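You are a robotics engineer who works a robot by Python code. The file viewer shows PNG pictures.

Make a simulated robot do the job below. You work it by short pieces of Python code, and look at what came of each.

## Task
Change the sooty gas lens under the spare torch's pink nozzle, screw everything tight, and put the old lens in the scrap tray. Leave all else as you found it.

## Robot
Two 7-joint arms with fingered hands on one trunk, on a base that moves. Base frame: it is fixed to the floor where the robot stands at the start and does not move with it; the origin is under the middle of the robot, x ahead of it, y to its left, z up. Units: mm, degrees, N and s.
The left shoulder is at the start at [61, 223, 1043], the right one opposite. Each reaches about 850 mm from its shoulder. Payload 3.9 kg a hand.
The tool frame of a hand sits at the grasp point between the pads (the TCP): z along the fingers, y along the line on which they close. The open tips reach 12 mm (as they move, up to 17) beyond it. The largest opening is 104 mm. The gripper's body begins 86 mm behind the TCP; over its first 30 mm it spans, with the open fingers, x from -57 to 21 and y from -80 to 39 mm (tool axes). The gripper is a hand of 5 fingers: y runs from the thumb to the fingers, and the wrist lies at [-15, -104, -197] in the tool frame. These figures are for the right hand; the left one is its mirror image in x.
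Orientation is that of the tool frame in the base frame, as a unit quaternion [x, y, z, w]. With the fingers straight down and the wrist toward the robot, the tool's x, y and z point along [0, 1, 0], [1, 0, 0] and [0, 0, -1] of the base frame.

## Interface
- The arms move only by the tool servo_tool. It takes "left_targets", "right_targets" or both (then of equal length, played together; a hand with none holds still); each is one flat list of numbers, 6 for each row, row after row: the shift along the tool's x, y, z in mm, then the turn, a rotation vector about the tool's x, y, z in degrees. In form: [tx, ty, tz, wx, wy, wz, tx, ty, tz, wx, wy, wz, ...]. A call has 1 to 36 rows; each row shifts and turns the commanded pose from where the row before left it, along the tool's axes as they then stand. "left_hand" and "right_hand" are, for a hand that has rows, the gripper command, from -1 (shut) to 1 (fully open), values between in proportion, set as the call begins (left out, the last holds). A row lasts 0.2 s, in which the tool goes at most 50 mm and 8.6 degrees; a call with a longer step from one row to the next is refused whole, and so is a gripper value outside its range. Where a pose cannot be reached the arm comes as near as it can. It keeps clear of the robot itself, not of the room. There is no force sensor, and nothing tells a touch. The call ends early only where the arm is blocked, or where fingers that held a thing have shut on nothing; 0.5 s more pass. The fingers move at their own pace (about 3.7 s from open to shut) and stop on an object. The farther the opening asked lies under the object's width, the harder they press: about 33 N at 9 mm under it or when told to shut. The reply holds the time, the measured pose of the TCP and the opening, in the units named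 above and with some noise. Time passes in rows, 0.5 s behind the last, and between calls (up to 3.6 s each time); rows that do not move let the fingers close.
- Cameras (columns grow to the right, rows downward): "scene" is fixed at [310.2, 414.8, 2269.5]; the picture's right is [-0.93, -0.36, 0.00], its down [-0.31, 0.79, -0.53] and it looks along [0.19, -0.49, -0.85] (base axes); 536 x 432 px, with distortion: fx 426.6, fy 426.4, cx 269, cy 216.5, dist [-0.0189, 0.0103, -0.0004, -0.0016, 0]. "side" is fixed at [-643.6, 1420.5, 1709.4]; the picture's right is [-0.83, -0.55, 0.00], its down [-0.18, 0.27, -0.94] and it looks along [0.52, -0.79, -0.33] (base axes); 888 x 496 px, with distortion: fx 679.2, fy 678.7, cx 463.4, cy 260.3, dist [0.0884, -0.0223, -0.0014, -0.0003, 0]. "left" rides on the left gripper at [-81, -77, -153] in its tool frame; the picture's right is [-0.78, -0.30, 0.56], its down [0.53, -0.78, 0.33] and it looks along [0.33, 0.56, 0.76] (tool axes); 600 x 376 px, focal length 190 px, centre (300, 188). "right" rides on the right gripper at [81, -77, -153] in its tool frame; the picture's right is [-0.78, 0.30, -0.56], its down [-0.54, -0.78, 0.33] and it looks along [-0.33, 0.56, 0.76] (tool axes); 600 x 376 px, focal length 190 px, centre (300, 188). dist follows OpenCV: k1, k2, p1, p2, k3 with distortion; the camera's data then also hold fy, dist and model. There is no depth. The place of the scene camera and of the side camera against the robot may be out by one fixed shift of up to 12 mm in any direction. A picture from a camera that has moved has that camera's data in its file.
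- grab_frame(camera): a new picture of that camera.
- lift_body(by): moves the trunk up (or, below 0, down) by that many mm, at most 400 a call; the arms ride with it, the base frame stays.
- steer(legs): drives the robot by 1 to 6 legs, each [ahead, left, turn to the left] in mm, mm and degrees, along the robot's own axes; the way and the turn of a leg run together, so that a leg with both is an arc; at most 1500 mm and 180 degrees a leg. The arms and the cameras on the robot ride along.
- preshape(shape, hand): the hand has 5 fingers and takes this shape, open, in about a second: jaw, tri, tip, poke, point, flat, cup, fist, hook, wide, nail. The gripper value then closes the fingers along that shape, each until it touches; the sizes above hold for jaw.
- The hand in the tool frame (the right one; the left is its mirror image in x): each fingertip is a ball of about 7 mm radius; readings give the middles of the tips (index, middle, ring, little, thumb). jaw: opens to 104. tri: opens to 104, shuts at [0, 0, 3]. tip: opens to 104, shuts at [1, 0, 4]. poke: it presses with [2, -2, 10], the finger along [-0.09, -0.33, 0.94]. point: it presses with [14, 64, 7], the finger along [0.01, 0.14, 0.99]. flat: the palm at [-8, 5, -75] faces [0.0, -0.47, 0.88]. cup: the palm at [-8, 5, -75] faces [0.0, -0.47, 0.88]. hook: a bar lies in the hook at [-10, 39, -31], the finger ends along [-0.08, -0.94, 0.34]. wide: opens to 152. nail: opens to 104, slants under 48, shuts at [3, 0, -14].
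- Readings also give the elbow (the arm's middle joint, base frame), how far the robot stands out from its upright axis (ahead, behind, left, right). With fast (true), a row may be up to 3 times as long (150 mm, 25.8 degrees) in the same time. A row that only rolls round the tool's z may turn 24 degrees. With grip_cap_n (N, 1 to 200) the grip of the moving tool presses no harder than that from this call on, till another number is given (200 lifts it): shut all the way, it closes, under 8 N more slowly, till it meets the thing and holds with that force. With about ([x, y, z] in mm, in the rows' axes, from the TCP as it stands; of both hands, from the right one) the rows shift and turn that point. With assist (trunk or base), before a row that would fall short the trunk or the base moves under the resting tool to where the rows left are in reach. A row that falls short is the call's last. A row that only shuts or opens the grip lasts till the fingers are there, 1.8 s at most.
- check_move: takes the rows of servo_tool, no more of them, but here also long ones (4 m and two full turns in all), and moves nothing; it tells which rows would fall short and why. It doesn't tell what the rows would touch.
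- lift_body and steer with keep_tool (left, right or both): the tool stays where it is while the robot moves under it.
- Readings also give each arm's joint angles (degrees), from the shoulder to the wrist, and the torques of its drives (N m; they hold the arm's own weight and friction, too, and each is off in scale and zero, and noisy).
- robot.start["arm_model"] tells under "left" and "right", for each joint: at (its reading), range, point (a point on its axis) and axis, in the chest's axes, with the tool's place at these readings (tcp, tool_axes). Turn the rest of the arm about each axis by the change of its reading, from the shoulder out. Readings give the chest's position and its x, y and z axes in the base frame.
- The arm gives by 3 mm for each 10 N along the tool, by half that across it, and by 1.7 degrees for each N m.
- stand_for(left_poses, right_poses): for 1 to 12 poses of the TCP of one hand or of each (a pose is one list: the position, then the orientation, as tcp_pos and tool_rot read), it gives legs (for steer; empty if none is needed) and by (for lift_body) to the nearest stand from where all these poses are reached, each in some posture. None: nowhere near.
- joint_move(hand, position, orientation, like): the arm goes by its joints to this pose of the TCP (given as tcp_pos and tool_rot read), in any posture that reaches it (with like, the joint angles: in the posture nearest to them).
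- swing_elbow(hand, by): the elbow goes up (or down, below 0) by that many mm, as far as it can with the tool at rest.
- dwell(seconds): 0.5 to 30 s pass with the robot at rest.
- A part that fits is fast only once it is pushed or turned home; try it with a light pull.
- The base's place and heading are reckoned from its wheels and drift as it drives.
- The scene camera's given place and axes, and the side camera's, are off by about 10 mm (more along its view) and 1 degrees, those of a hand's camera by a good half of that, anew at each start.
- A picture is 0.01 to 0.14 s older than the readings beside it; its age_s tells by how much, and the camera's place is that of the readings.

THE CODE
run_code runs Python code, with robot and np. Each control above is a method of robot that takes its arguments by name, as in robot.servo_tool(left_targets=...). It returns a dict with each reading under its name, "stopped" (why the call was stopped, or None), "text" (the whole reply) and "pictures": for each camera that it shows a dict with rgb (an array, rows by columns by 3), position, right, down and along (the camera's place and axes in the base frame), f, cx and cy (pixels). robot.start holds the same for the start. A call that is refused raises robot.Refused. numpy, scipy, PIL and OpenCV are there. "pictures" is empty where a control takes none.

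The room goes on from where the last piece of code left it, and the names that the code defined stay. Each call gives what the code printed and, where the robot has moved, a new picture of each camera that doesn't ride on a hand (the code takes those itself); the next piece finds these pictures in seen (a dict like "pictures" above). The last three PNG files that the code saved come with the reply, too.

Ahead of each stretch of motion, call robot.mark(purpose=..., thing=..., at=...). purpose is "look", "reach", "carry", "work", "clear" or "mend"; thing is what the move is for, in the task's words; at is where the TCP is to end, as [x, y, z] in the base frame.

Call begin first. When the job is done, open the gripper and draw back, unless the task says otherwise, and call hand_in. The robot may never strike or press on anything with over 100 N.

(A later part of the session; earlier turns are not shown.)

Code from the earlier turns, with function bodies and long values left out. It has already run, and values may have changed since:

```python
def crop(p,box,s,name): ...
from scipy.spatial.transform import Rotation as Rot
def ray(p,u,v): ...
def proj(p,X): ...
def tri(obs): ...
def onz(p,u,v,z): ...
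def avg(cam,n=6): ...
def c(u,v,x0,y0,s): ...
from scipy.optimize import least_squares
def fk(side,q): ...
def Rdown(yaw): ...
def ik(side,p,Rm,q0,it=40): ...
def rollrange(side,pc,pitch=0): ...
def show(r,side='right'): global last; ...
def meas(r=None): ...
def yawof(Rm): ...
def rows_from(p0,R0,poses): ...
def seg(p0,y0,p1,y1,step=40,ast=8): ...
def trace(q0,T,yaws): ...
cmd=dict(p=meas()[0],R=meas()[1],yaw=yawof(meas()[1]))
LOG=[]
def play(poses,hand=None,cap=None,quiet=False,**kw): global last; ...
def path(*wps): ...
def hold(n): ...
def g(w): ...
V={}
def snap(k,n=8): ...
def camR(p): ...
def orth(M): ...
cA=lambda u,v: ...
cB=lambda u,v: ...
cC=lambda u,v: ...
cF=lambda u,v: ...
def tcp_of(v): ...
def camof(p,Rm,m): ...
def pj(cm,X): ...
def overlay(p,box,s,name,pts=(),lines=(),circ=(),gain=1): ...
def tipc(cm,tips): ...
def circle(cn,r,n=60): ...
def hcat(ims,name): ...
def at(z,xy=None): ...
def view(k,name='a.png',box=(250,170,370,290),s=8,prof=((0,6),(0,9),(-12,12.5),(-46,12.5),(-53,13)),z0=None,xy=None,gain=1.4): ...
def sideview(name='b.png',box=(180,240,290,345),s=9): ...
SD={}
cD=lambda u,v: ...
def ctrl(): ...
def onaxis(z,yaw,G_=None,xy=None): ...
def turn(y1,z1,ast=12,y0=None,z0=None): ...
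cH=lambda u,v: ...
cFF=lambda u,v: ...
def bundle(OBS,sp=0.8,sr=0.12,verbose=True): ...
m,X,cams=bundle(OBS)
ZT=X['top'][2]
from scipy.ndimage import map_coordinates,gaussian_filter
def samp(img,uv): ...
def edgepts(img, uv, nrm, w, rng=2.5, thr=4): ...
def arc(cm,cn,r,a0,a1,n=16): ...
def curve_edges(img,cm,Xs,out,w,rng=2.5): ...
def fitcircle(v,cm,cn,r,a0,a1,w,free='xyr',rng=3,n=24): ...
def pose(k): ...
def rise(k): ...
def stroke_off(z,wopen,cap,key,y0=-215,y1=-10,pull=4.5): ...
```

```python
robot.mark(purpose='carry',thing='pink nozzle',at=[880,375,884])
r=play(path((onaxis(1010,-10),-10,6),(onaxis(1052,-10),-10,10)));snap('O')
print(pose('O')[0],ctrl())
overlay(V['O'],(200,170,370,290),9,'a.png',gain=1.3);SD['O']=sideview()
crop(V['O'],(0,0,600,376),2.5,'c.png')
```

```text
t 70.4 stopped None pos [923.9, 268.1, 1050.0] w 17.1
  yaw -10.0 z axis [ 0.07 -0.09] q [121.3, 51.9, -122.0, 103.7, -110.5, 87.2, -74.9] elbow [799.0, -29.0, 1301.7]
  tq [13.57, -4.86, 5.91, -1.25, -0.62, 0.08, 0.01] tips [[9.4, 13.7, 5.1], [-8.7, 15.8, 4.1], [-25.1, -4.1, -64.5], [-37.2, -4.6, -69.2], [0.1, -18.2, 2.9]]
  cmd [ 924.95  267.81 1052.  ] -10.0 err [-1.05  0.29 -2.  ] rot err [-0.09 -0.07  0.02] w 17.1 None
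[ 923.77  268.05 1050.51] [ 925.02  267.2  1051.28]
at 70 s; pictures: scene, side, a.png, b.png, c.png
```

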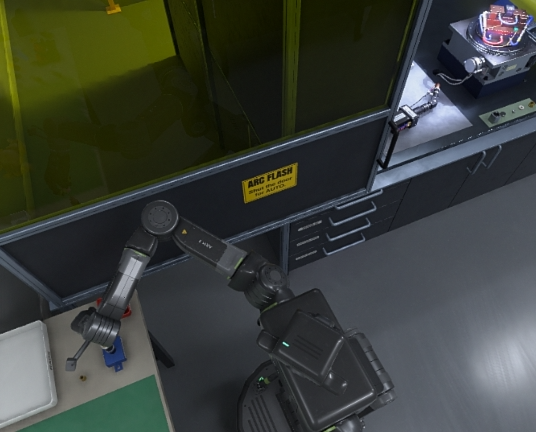

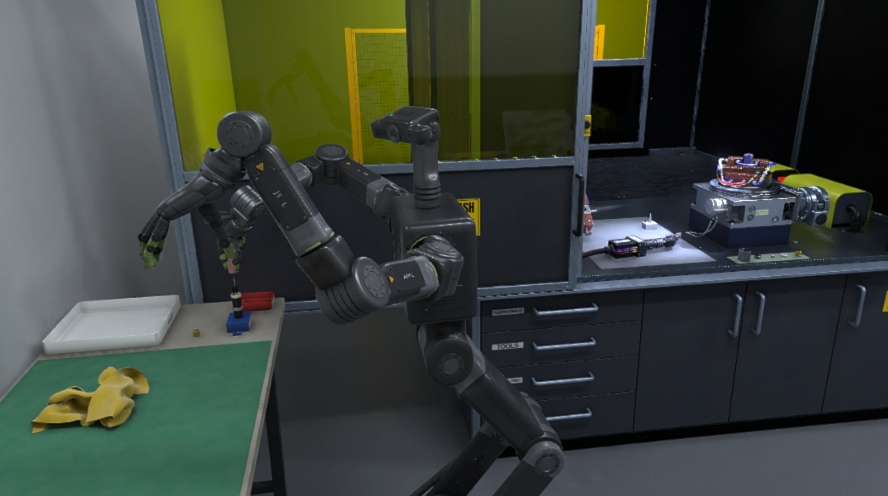

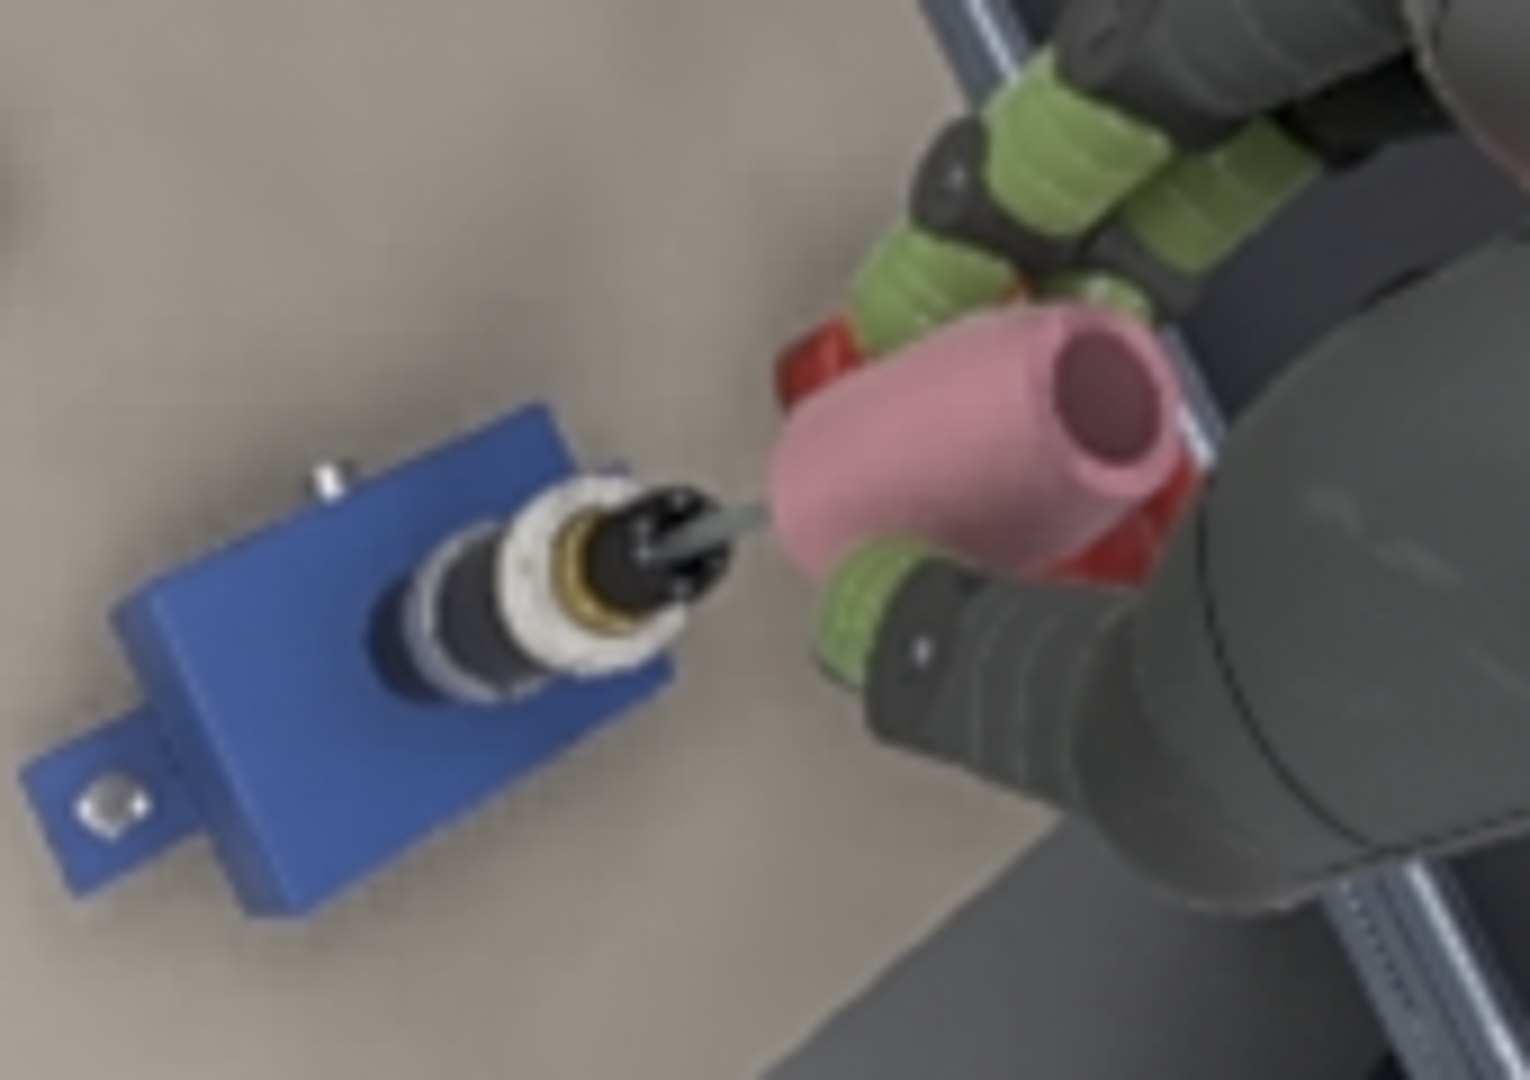

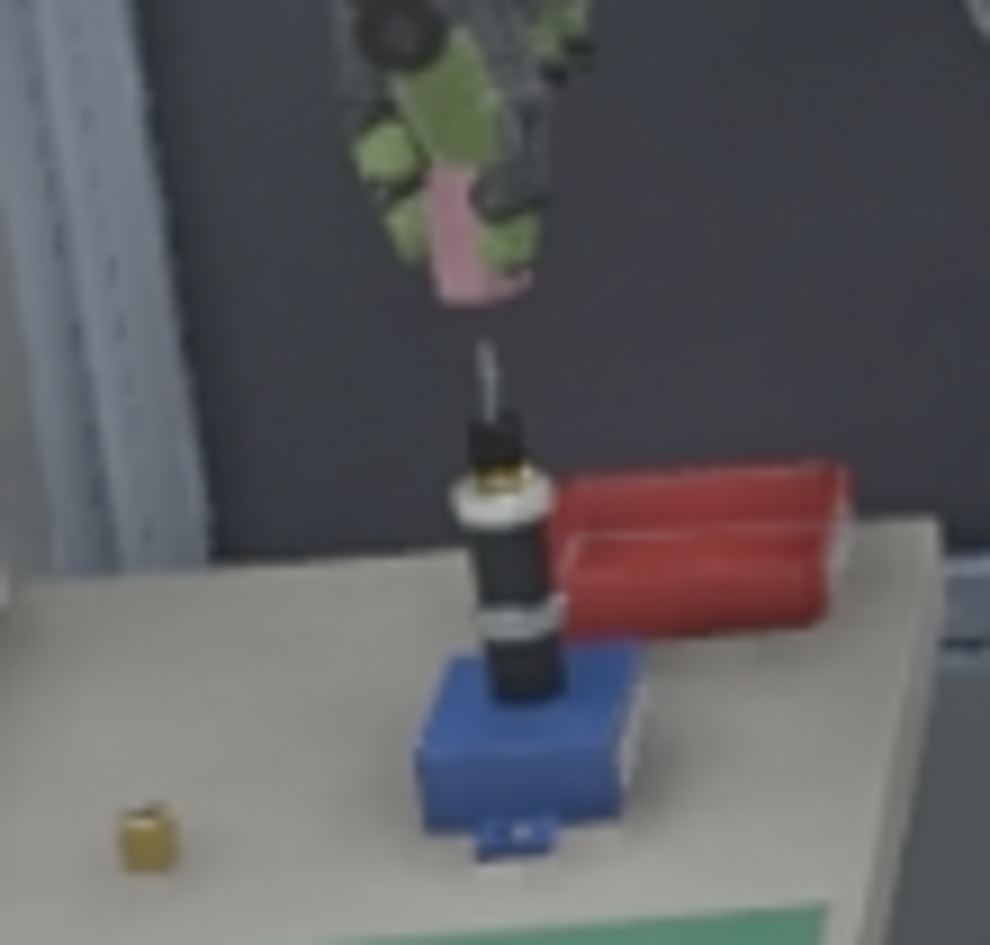

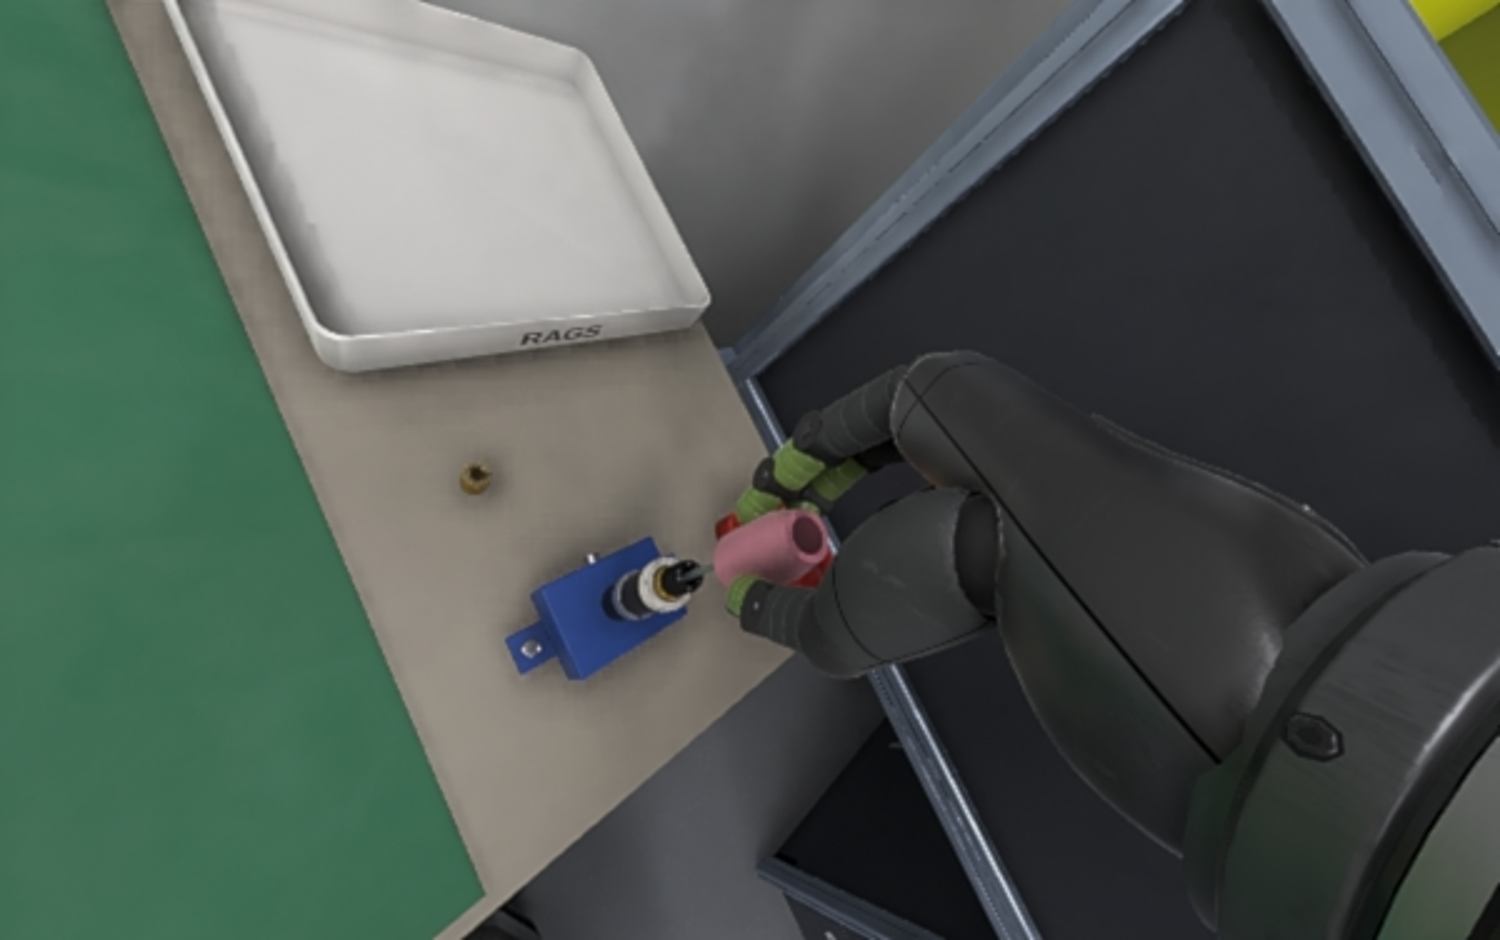

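```python
from scipy.spatial import ConvexHull
def frame(ta,tb):
    return Rot.from_rotvec(np.radians([-tb,ta,0])).as_matrix()  # axis leans by ta toward +x, tb toward +y
def ringpts(top,F,dz,r,n=72):
    a=np.linspace(0,2*np.pi,n,endpoint=False);return top+np.stack([r*np.cos(a),r*np.sin(a),0*a+dz],1)@F.T
def body(x,kind):
    # x: top(3), tilt(2), shape...
    F=frame(x[3],x[4])
    if kind=='nozzle':
        Rr,Ln,h,rt,rh=x[5:10];prof=[(0,rt),(-h,Rr),(-Ln,Rr)]
    else:
        Rr,Ln,rh=x[5:8];prof=[(0,Rr),(-Ln,Rr)]
    return np.vstack([ringpts(x[:3],F,dz,r) for dz,r in prof]),ringpts(x[:3],F,0,rh,24)
def fitbody(v,cm,x0,sig,kind,wout,whole,excl=None,extra=None,name=None,box=(270,190,350,250),s=10,rng=3,thr=4):
    x=np.array(x0,float);sig=np.array(sig,float);fr=sig>0;img=v['rgb']
    for it in range(5):
        B,H=body(x,kind);uv=pj(cm,B);hv=ConvexHull(uv).vertices;hv=np.r_[hv,hv[0]]
        d=np.r_[0,np.cumsum(np.linalg.norm(np.diff(uv[hv],axis=0),axis=1))];t=np.arange(0,d[-1],1.0)
        i=np.searchsorted(d,t,'right')-1;f=((t-d[i])/(d[i+1]-d[i]))[:,None];a,b=hv[i],hv[i+1]
        S=uv[a]*(1-f)+uv[b]*f;tg=uv[b]-uv[a];N=np.stack([tg[:,1],-tg[:,0]],1);N/=np.linalg.norm(N,axis=1)[:,None]
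        rr=rng if it<2 else 1.5
        E,ok=edgepts(img,S,N,wout,rr,thr)
        if excl is not None: ok&=~excl(samp(img,E+2*N),samp(img,E-2*N),E)
        uh=pj(cm,H);th=np.roll(uh,-1,0)-np.roll(uh,1,0);Nh=np.stack([th[:,1],-th[:,0]],1);Nh/=np.linalg.norm(Nh,axis=1)[:,None];Nh*=np.sign(((uh-uh.mean(0))*Nh).sum(1))[:,None]
        Eh,okh=edgepts(img,uh,Nh,whole if whole is not None else (0,0,0),rr)
        def res(y):
            xx=x.copy();xx[fr]=y;B,H=body(xx,kind);uv=pj(cm,B)
            o=[((uv[a]*(1-f)+uv[b]*f-E)*N).sum(1)[ok]/.35,((pj(cm,H)-Eh)*Nh).sum(1)[okh]/.35,(y-np.array(x0)[fr])/sig[fr]]
            if extra is not None:o.append(extra(xx))
            return np.concatenate(o)
        so=least_squares(res,x[fr],loss='soft_l1');x[fr]=so.x
    sd=np.zeros(len(x));sd[fr]=np.sqrt(np.diag(np.linalg.inv(so.jac.T@so.jac)))
    im=None
    if name:
        B,H=body(x,kind);uv=pj(cm,B);hv=ConvexHull(uv).vertices
        im=overlay(v,box,s,name,lines=[uv[np.r_[hv,hv[0]]],pj(cm,np.vstack([H,H[:1]]))],circ=[(e,.15) for e in np.vstack([E[ok],Eh[okh]])],gain=1.3)
    return x,sd,im
def pinkish(c_): return (c_[:,0]>1.25*c_[:,1])&(c_[:,2]>c_[:,1])&(c_[:,0]<2.1*c_[:,1])
def exN(o,i,E): return (~pinkish(i))|(o[:,0]>2*o[:,1])|((E[:,1]>226)&(o[:,1]>=o[:,0]-2))|((E[:,1]>226)&(o.sum(1)<200))
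ims=[]
for k,z in(('D',1005.3),('I',1006.1),('J',1007.3),('M',1010.3)):
    cm=camof(*pose(k),m);a=fitcircle(V[k],cm,at(ZT-52),13,-65,65,(-.33,-.33,-.33),'xy')[0]
    x,sd,im=fitbody(V[k],cm,[a[0],a[1],z,0,0,12.5,45,12,9.3,6.5],[.5,.5,1,0,0,1,3,3,1,1],'nozzle',(-1,1.3,-.3),(1,-.8,0),exN,name='a.png',s=5.5)
    print(k,x,sd);ims.append(im)
hcat(ims,'a.png')
```

```text
D [ 924.86  266.41 1005.06    0.      0.     12.06   43.48   10.37    9.32    6.41] [0.24 0.38 0.49 0.   0.   0.08 0.32 1.24 0.13 0.09]
I [ 925.01  267.8  1006.04    0.      0.     12.37   43.22   14.88    9.48    6.39] [0.08 0.44 0.48 0.   0.   0.1  0.33 0.87 0.13 0.09]
J [ 925.61  267.76 1007.33    0.      0.     12.86   42.59   14.88    9.5     6.69] [0.26 0.37 0.48 0.   0.   0.14 0.35 0.92 0.16 0.08]
M [ 925.44  266.62 1010.44    0.      0.     13.21   42.23   14.66    9.9     6.75] [0.28 0.41 0.52 0.   0.   0.15 0.36 1.05 0.17 0.09]
at 70 s; pictures: a.png
```

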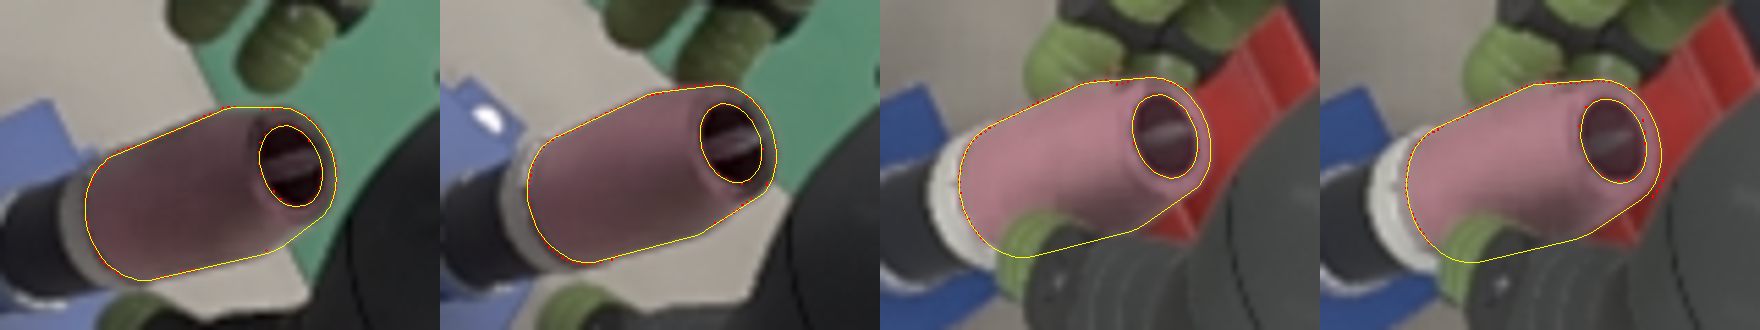

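```python
NS=[12.6,43,14,9.5,6.6]
def inhand_noz(k,ztop=22,name='a.png',s=5.5):
    p,Rm=pose(k);cm=camof(p,Rm,m);gp=p+Rm@np.array([-0.5,0.6,3.5])
    def ex(x):
        a=frame(x[3],x[4])[:,2];q=x[:3]+a*(gp[2]-x[2])/a[2];return (q-gp)[:2]/0.8
    x,sd,im=fitbody(V[k],cm,[gp[0],gp[1],p[2]+ztop,0,0]+NS,[5,5,4,8,8,0,0,0,0,.3],'nozzle',(-1,1.3,-.3),(1,-.8,0),exN,ex,name=name,s=s)
    a=frame(x[3],x[4])[:,2]
    print(k,'top-tcp',x[:3]-p,'bottom-tcp',x[:3]-43*a-p,'tilt',x[3:5],'sd',sd[:5])
    return x,x[:3]-43*a-p,im
hcat([inhand_noz(k)[2] for k in 'LMNO'],'a.png')
NP=np.array([852.,425.])
print(robot.check_move(right_targets=rows_from(cmd['p'],cmd['R'],path(([880,365,1040],-10),(at(950,NP),-10),(at(882,NP),-10))))['text'])
```

```text
L top-tcp [ 0.47  0.21 23.05] bottom-tcp [  0.75   0.17 -19.95] tilt [-0.38  0.06] sd [0.5  0.67 0.85 0.34 0.46]
M top-tcp [-1.06  1.3  25.29] bottom-tcp [ -0.13   0.26 -17.69] tilt [-1.24  1.38] sd [0.58 0.8  1.03 0.34 0.5 ]
N top-tcp [ 0.87  1.02 24.02] bottom-tcp [ -0.26   0.14 -18.95] tilt [1.51 1.18] sd [0.51 0.68 0.86 0.35 0.45]
O top-tcp [ 0.14  1.08 24.33] bottom-tcp [  0.06   0.09 -18.65] tilt [0.1  1.32] sd [0.42 0.57 0.67 0.35 0.43]
every row is in reach
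right fingertips at the last pose, as now bent (base frame): [[867.0, 431.0, 877.0], [866.0, 413.0, 878.0], [843.0, 401.0, 947.0], [840.0, 389.0, 952.0], [834.0, 428.0, 879.0]]
at 70 s; pictures: scene, side, a.png
```

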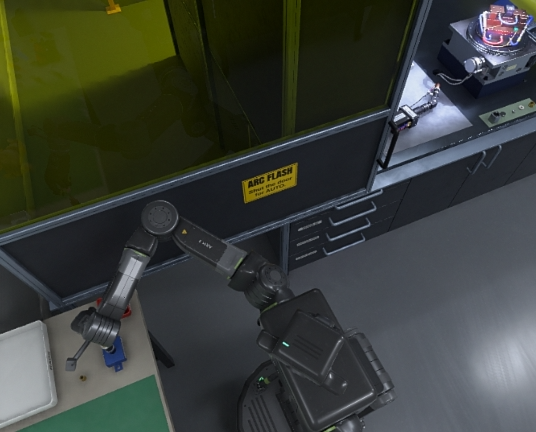

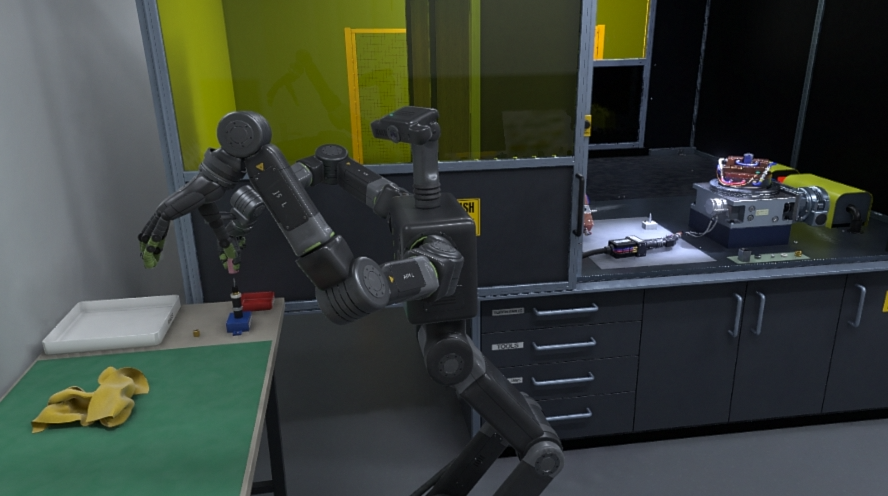

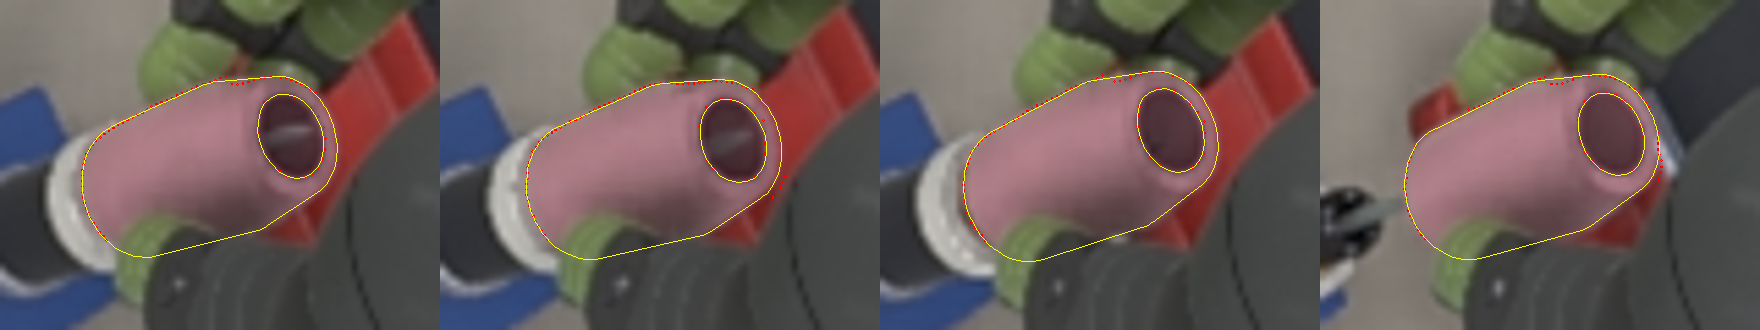

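```python
from scipy.interpolate import PchipInterpolator
def smooth(wps,step=35,ast=8.3):
    # flowing path through waypoints (p,yaw), starting at the command
    Pp=np.array([np.r_[cmd['p'],cmd['yaw']]]+[np.r_[np.array(p,float),y] for p,y in wps])
    cost=lambda D:np.maximum(np.linalg.norm(D[:,:3],axis=1)/step,np.abs(D[:,3])/ast)
    t=np.r_[0,np.cumsum(cost(np.diff(Pp,axis=0)))];f=PchipInterpolator(t,Pp)
    tt=np.linspace(0,t[-1],600);Q=f(tt);s=np.r_[0,np.cumsum(cost(np.diff(Q,axis=0)))]
    n=int(np.ceil(s[-1]));Q=f(np.interp(np.linspace(0,s[-1],n+1)[1:],s,tt))
    return [(q[:3],Rdown(q[3])) for q in Q]
robot.mark(purpose='carry',thing='pink nozzle',at=[852,425,883])
r=play(smooth([([895,335,1048],-10),([858,412,980],-10),(at(910,NP),-10)],30)+seg(at(910,NP),-10,at(886,NP),-10,8));snap('P')
print(pose('P')[0],ctrl())
r=play(path((at(882,NP),-10,2)));snap('Q');print(pose('Q')[0],ctrl())
hcat([inhand_noz(k,s=10)[2] for k in 'PQ'],'a.png');SD['Q']=sideview(box=(170,270,280,375))
```

```text
t 73.6 stopped None pos [851.5, 423.1, 884.7] w 17.1
  yaw -10.1 z axis [-0.15  0.18] q [96.7, 21.1, -121.6, 81.4, -114.2, 79.2, -56.2] elbow [779.9, 158.7, 1221.9]
  tq [18.48, -0.9, 3.97, -0.76, -0.71, 0.48, 0.08] tips [[9.4, 13.7, 5.1], [-9.7, 15.8, 3.3], [-25.1, -4.1, -64.5], [-37.2, -4.6, -69.2], [0.1, -18.2, 2.9]]
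  cmd [852. 425. 886.] -10.0 err [-0.5 -1.9 -1.3] rot err [ 0.18  0.15 -0.07] w 17.1 None
[851.42 424.34 884.72] [852.06 424.8  886.32]
t 74.2 stopped None pos [850.1, 425.5, 883.0] w 17.1
  yaw -10.1 z axis [-0.15  0.18] q [96.4, 21.0, -121.7, 81.3, -114.4, 79.0, -56.1] elbow [779.7, 159.0, 1221.1]
  tq [17.51, 0.23, 4.91, -1.19, -0.77, 0.32, 0.18] tips [[9.4, 13.7, 5.1], [-9.7, 15.8, 3.3], [-25.1, -4.1, -64.5], [-37.2, -4.6, -69.2], [0.1, -18.2, 2.9]]
  cmd [852. 425. 882.] -10.0 err [-1.9  0.5  1. ] rot err [ 0.18  0.15 -0.07] w 17.1 None
[851.13 425.48 882.72] [852.06 424.8  882.32]
P top-tcp [ 0.92  0.11 22.58] bottom-tcp [  0.41  -0.94 -20.4 ] tilt [0.68 1.4 ] sd [0.33 0.49 0.56 0.35 0.42]
Q top-tcp [ 0.88  0.01 22.62] bottom-tcp [  0.48  -1.15 -20.36] tilt [0.53 1.54] sd [0.33 0.49 0.57 0.37 0.39]
at 74 s; pictures: scene, side, a.png, b.png
```

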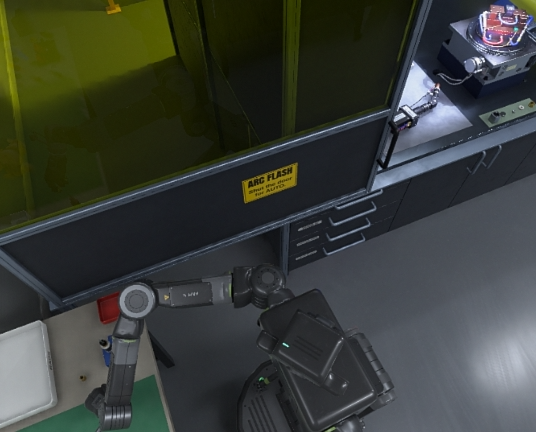

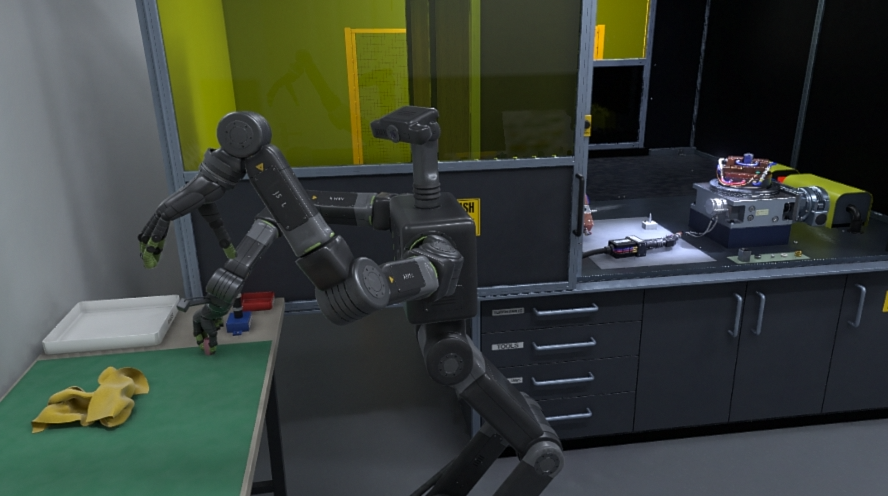

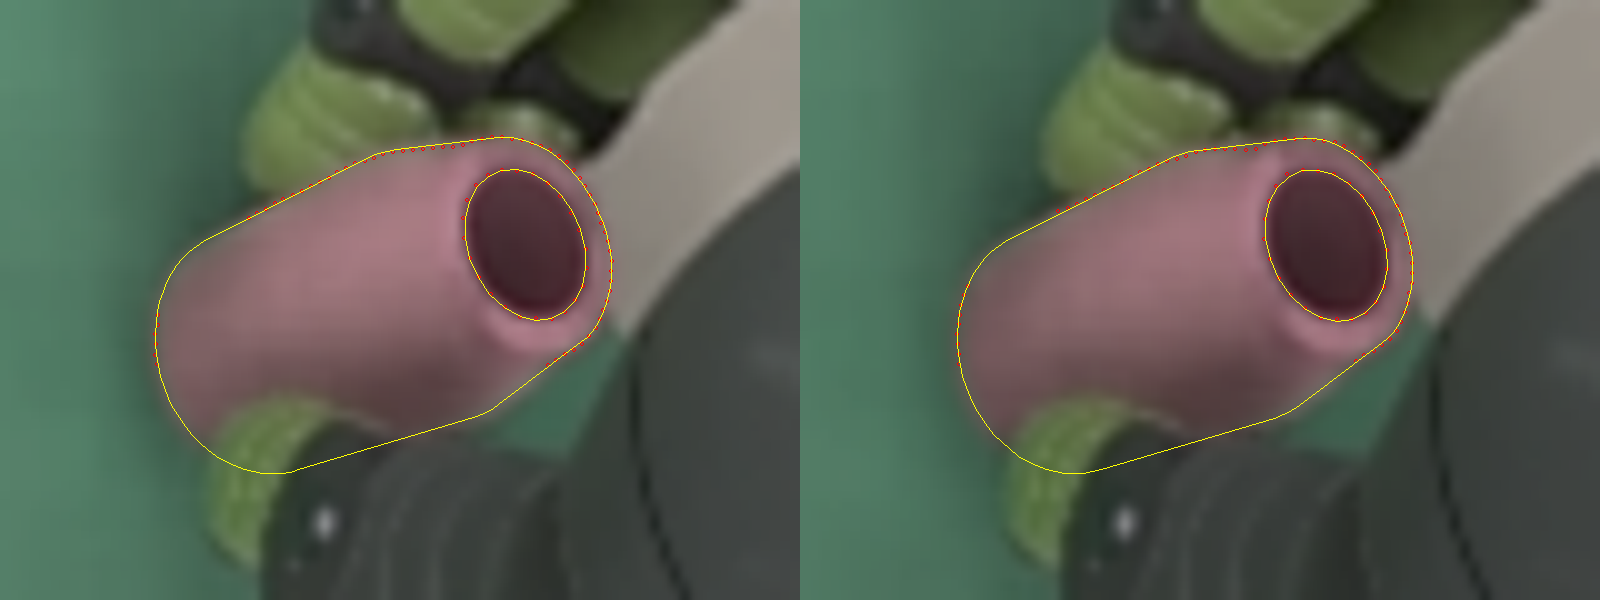

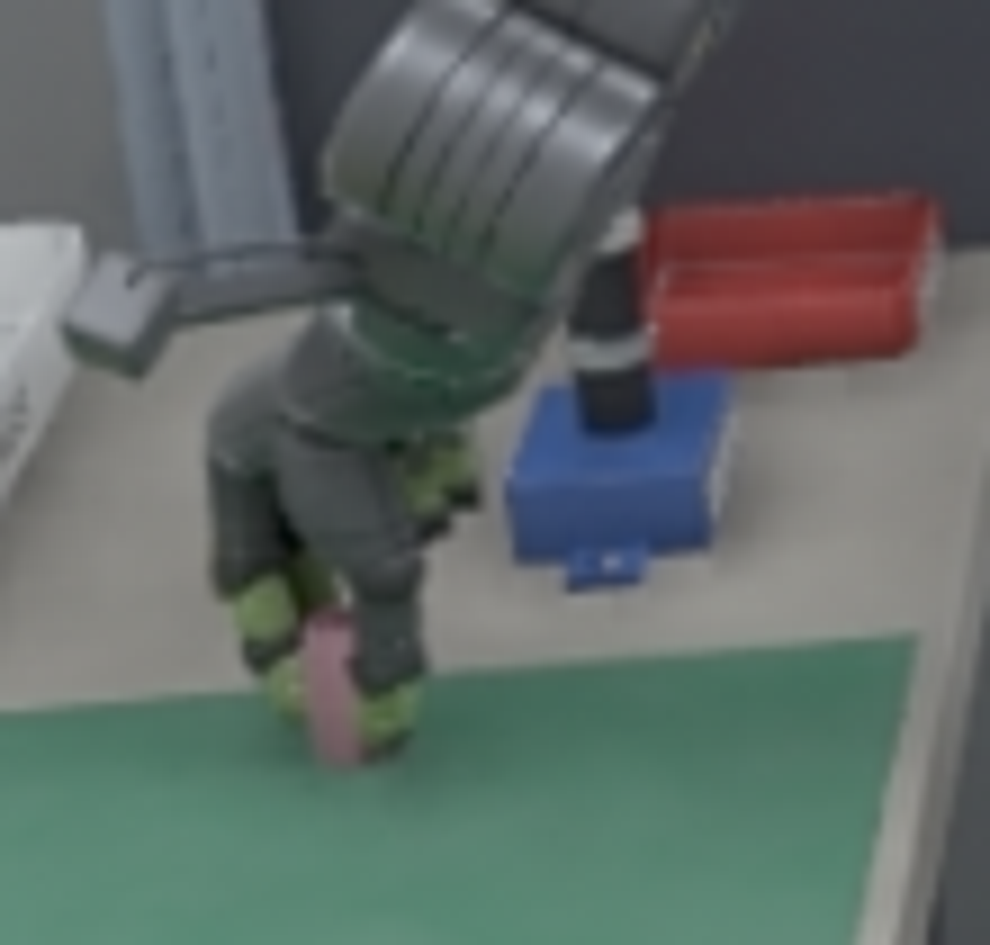

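```python
def brass(c_): return (c_[:,0]>1.35*c_[:,2])
ims=[]
for k in 'HOPQ':
    cm=camof(*pose(k),m);u,v_=pj(cm,X['lens']-[0,0,8]);box=(int(u)-20,int(v_)-20,int(u)+20,int(v_)+20)
    x,sd,im=fitbody(V[k],cm,[*X['lens'],0,0,8,16,4],[3,3,.01,0,0,1,3,1],'lens',(-.5,-.3,1.2),(1,0,0),None,name='a.png',box=box,s=10)
    print(k,x,sd);ims.append(im)
hcat(ims,'a.png')
def shift(a,b,box):
    A=np.asarray(a['rgb'],float);B=np.asarray(b['rgb'],float)
    yy,xx=np.mgrid[box[1]:box[3],box[0]:box[2]];uv=np.stack([xx,yy],-1).astype(float);pa=samp(gaussian_filter(A,(.7,.7,0)),uv);Bs=gaussian_filter(B,(.7,.7,0))
    f=lambda d:(samp(Bs,uv+d[:2])*(1+d[2])-pa).ravel()
    return least_squares(f,[0.01,0.01,0],loss='soft_l1',f_scale=5).x[:2]
cm=camof(*pose('P'),m)
for nm in('lens','c2','t2','mat'):
    u,v_=pj(cm,X[nm]);print(nm,(u,v_),shift(V['P'],V['Q'],(int(u)-8,int(v_)-8,int(u)+8,int(v_)+8)),'per mm',pj(cm,X[nm]+[0,0,1])-[u,v_])
for cm_,r_ in LOG[-2:]:
    print(np.array(r_['chest axes']).T@fk('right',r_['right_joint angles'])[0]+[303,140,1203.5])
crop(V['Q'],(0,0,600,376),2.5,'b.png')
```

```text
H [976.88 372.27 877.91   0.     0.     8.27  13.57   3.96] [0.14 0.08 0.01 0.   0.   0.1  0.68 0.11]
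O [978.05 372.58 877.91   0.     0.     8.24  15.52   4.25] [0.18 0.11 0.01 0.   0.   0.13 1.01 0.15]
P [977.55 372.   877.91   0.     0.     5.58  19.21   5.3 ] [0.25 0.23 0.01 0.   0.   0.13 0.4  0.22]
Q [977.92 372.88 877.91   0.     0.     5.79  19.5    5.72] [0.22 0.18 0.01 0.   0.   0.12 0.37 0.19]
lens (np.float64(344.8238870341005), np.float64(149.0688974255961)) [ 1.07 -0.84] per mm [ 0.52 -0.35]
c2 (np.float64(380.5230399631249), np.float64(196.04704645531947)) [-0.02  0.02] per mm [ 0.66 -0.23]
t2 (np.float64(370.92487923279293), np.float64(234.8277556251528)) [-0.05  0.01] per mm [ 0.62 -0.11]
mat (np.float64(383.7940711114752), np.float64(324.82502253107634)) [1.58 0.14] per mm [0.78 0.18]
[852.03 423.64 885.43]
[851.45 423.62 882.49]
at 74 s; pictures: a.png, b.png
```

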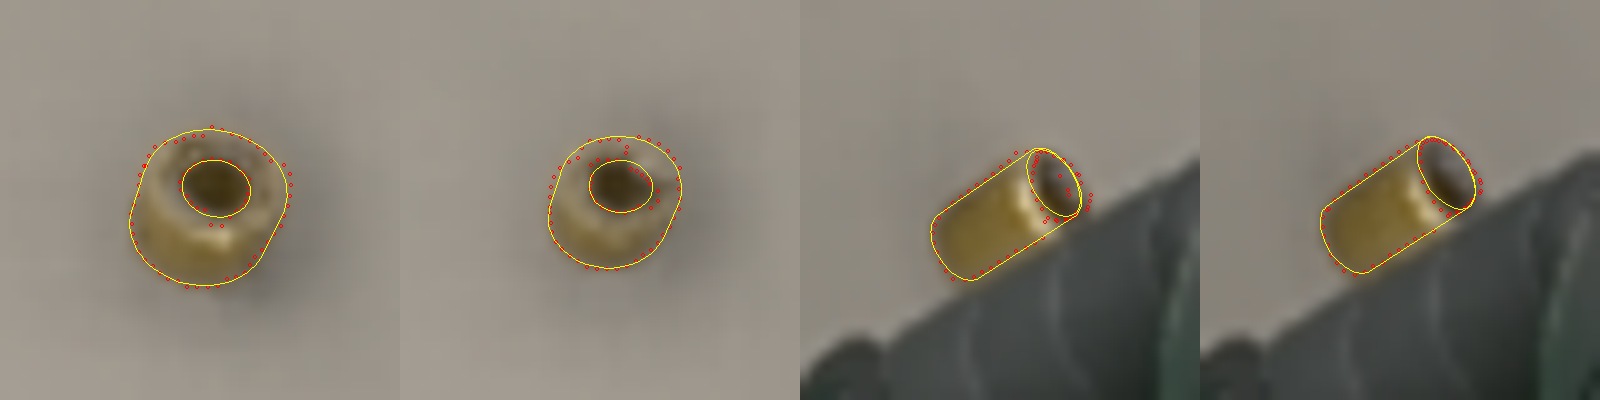

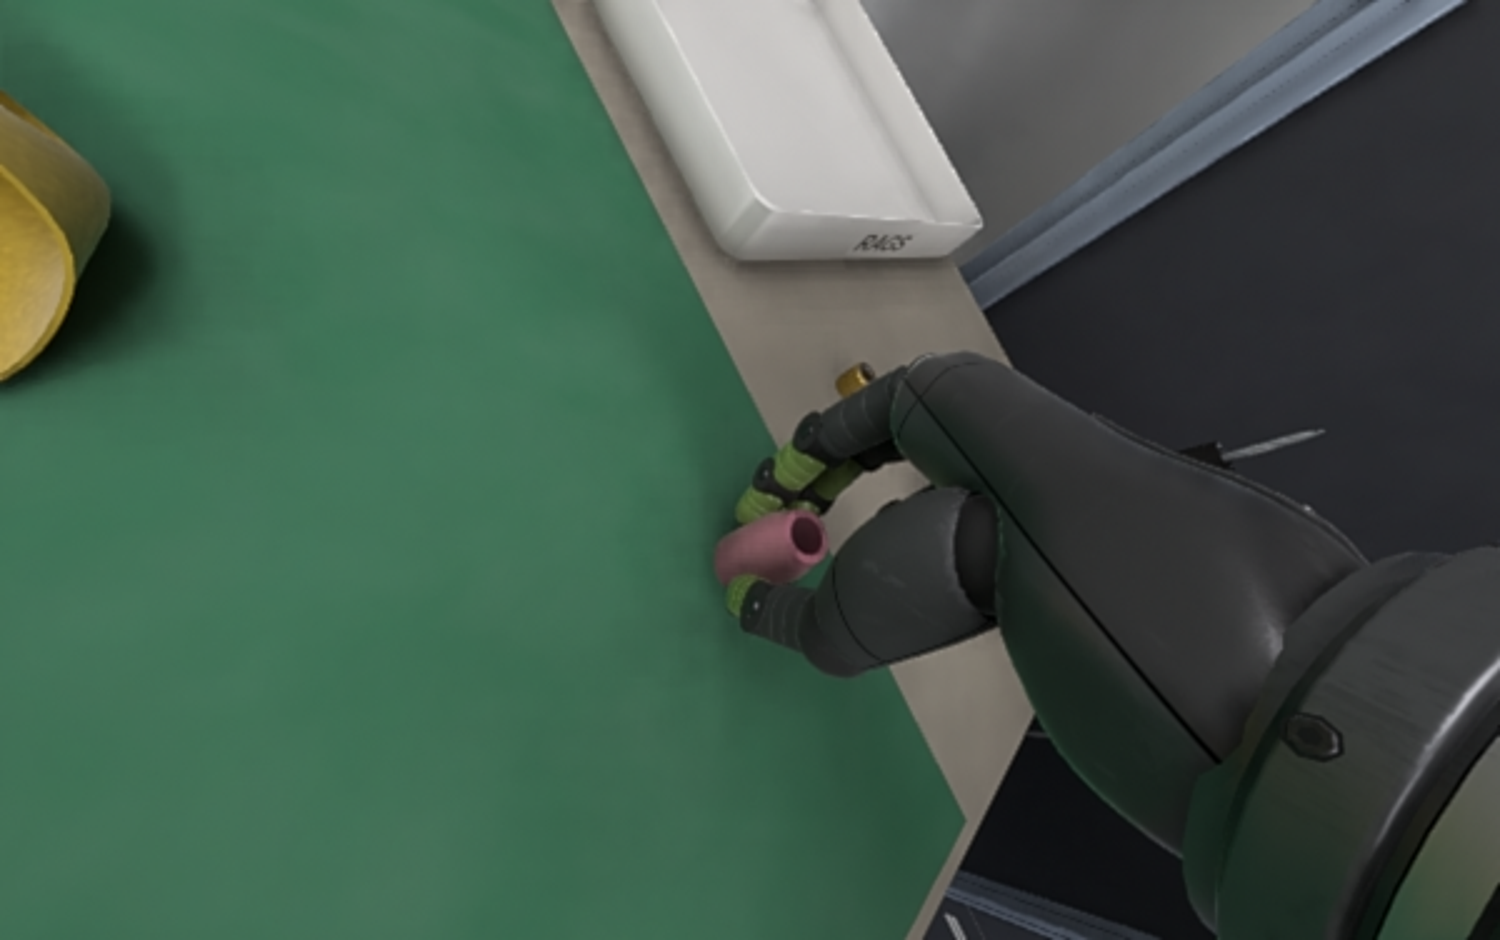

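```python
r=play(path((at(880,NP),-10,2)));snap('Q2');print(pose('Q2')[0],ctrl())
for nm in('lens','mat'):
    u,v_=pj(cm,X[nm]);print(nm,shift(V['Q'],V['Q2'],(int(u)-8,int(v_)-8,int(u)+8,int(v_)+8)),'per mm',pj(cm,X[nm]+[0,0,1])-[u,v_])
inhand_noz('Q2',s=10)
cm=camof(*pose('Q2'),m)
overlay(V['Q2'],(450,150,550,210),12,'b.png',pts=[pj(cm,at(z)) for z in(970,980,990,1000,1010)],gain=2)
cm=camof(*pose('O'),m);a=fitcircle(V['O'],cm,at(ZT-52),13,-65,65,(-.33,-.33,-.33),'xy')[0];print(a)
overlay(V['O'],(245,210,295,250),20,'c.png',lines=[pj(cm,circle(at(z,a[:2]),r)) for z,r in((962,13),(962,9),(967,9),(967,8),(983,8),(983,4))],gain=2)
```

```text
t 74.9 stopped None pos [853.4, 425.4, 881.0] w 17.8
  yaw -10.1 z axis [0.01 0.16] q [96.3, 20.9, -121.7, 81.0, -114.5, 78.9, -56.1] elbow [782.1, 159.6, 1219.6]
  tq [17.05, -0.96, 4.5, -1.05, -0.49, 0.19, -0.02] tips [[9.4, 13.6, 4.9], [-8.7, 15.0, 3.3], [-25.1, -4.1, -64.5], [-37.2, -4.6, -69.2], [0.1, -18.2, 2.9]]
  cmd [852. 425. 880.] -10.0 err [1.4 0.4 1. ] rot err [ 0.16 -0.01 -0.07] w 17.8 None
[852.83 425.17 881.07] [852.   424.57 880.48]
lens [ 0.5  -0.13] per mm [ 0.52 -0.35]
mat [1.05 0.81] per mm [0.78 0.18]
Q2 top-tcp [-0.34 -0.64 23.49] bottom-tcp [  0.2   -0.76 -19.51] tilt [-0.72  0.16] sd [0.35 0.52 0.59 0.35 0.4 ]
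[925.97 268.06 953.76  13.  ]
at 75 s; pictures: scene, side, a.png, b.png, c.png
```

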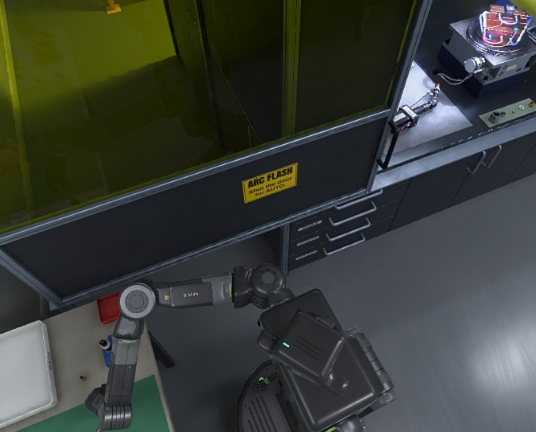

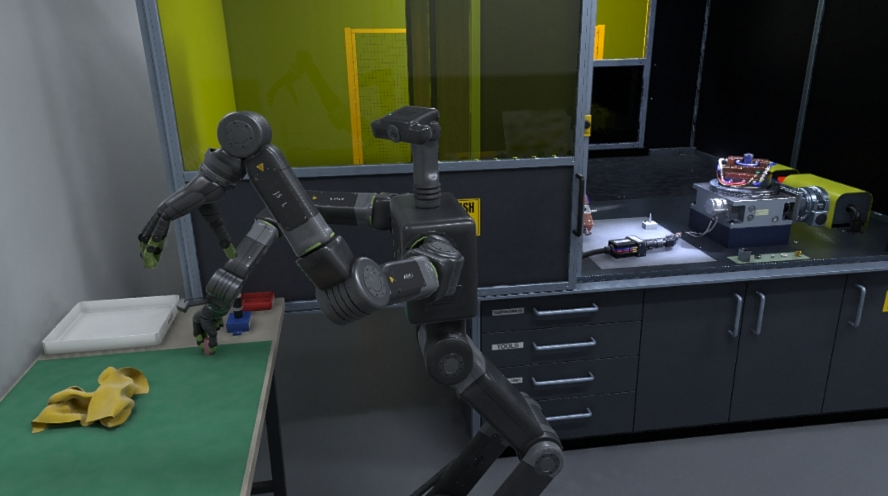

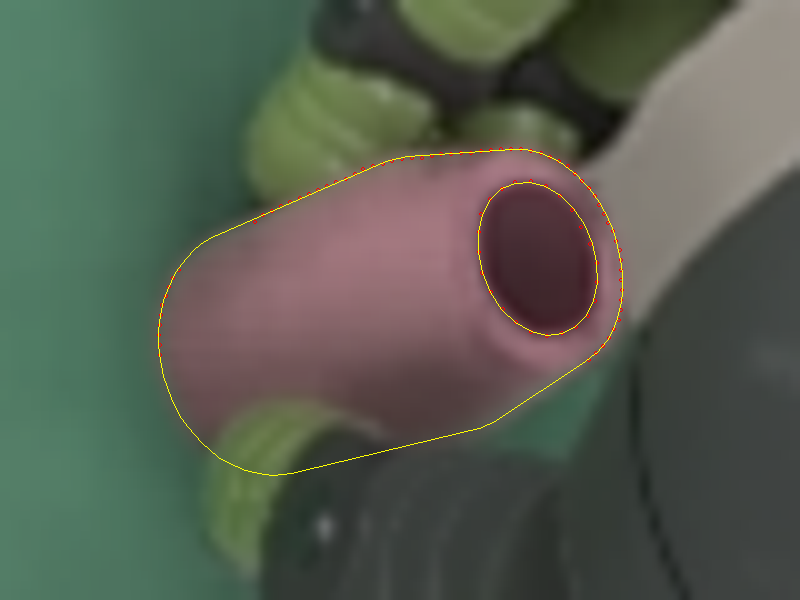

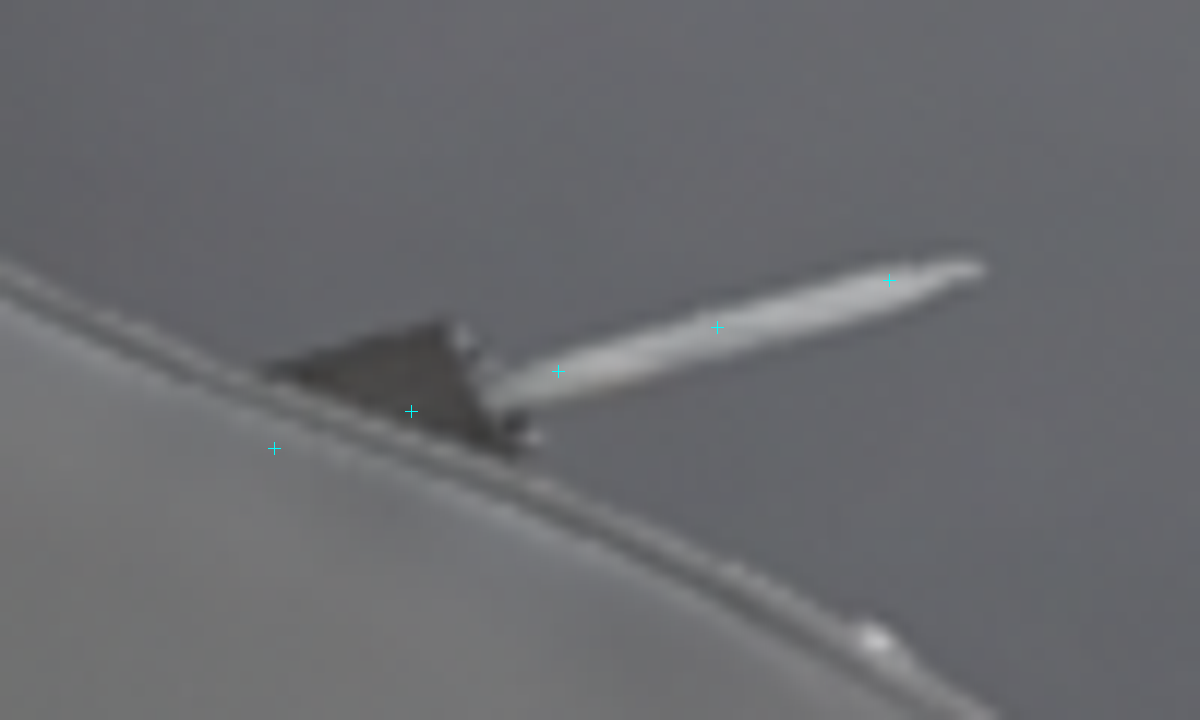

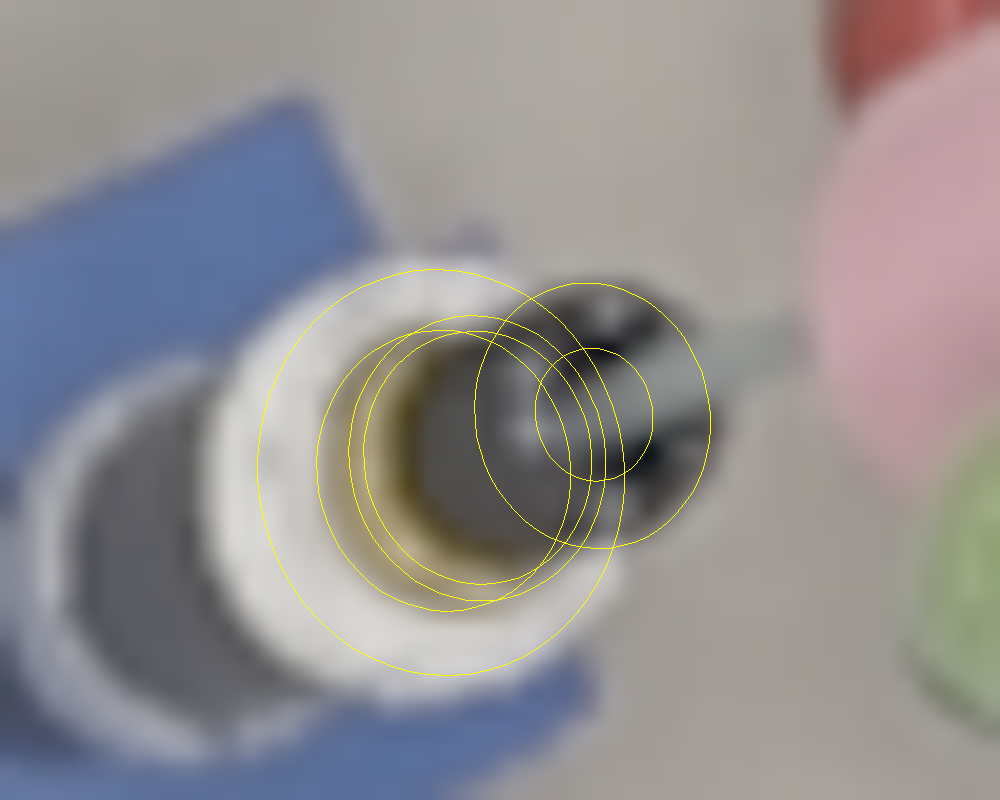

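```python
robot.mark(purpose='clear',thing='pink nozzle',at=[852,425,935])
r=play([(at(881.5,NP),Rdown(-10))]*5,hand=g(44));snap('R')
inhand_noz('R',s=10,name='b.png')
robot.mark(purpose='reach',thing='sooty gas lens',at=[926,267,983])
ps=smooth([(at(935,NP),-10),([858,412,1020],-35),([895,335,1060],-110),(onaxis(1040,-215),-215)],30)
print(len(ps),robot.check_move(right_targets=rows_from(cmd['p'],cmd['R'],ps))['text'].split('\n')[0])
r=play(ps);snap('S');print(pose('S')[0],ctrl())
crop(V['S'],(150,130,450,350),4.5,'a.png')
```

```text
t 76.5 stopped None pos [852.0, 425.0, 881.0] w 44.9
  yaw -10.1 z axis [-0.15  0.18] q [96.3, 20.9, -121.7, 81.2, -114.4, 79.0, -56.0] elbow [781.6, 161.9, 1222.7]
  tq [18.17, -0.22, 4.78, -0.81, -0.71, 0.44, 0.09] tips [[8.6, 29.7, 3.2], [-9.2, 29.5, 3.7], [-25.4, -5.9, -57.5], [-36.4, -7.2, -63.6], [0.5, -29.8, 2.9]]
  cmd [852.  425.  881.5] -10.0 err [ 0.   0.  -0.5] rot err [ 0.18  0.15 -0.07] w 44.9 None
R top-tcp [ 0.29 -0.57 23.9 ] bottom-tcp [  0.89  -0.7  -19.09] tilt [-0.8   0.16] sd [0.34 0.5  0.57 0.33 0.4 ]
28 right hand would fall short: row 17, 18, 20 (row 17: joint 3, 6 at its end (1 is at the shoulder); short by 7.0 mm and 8.0 degrees; another posture of the arm reaches the last pose; with assist the robot looks for a place from which the rows are in reach)
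t 81.0 stopped None pos [897.1, 326.0, 1059.1] w 45.2
  yaw -118.7 z axis [0.09 0.33] q [111.7, 13.0, -146.7, 38.8, -40.6, 114.9, -7.1] elbow [749.4, 183.1, 1301.9]
  tq [19.96, -0.61, 1.62, -3.8, -0.13, 0.77, 0.01] tips [[8.6, 29.7, 3.2], [-8.9, 29.8, 3.7], [-24.8, -6.7, -55.7], [-36.2, -8.6, -61.9], [0.5, -29.8, 2.9]]
  cmd [ 925.84  266.39 1040.  ] -215.0 err [-28.74  59.61  19.1 ] rot err [ 0.18 -0.34 96.29] w 45.2 None
[ 897.09  326.11 1058.56] [ 879.98  317.99 1058.84]
at 81 s; pictures: scene, side, b.png, a.png
```

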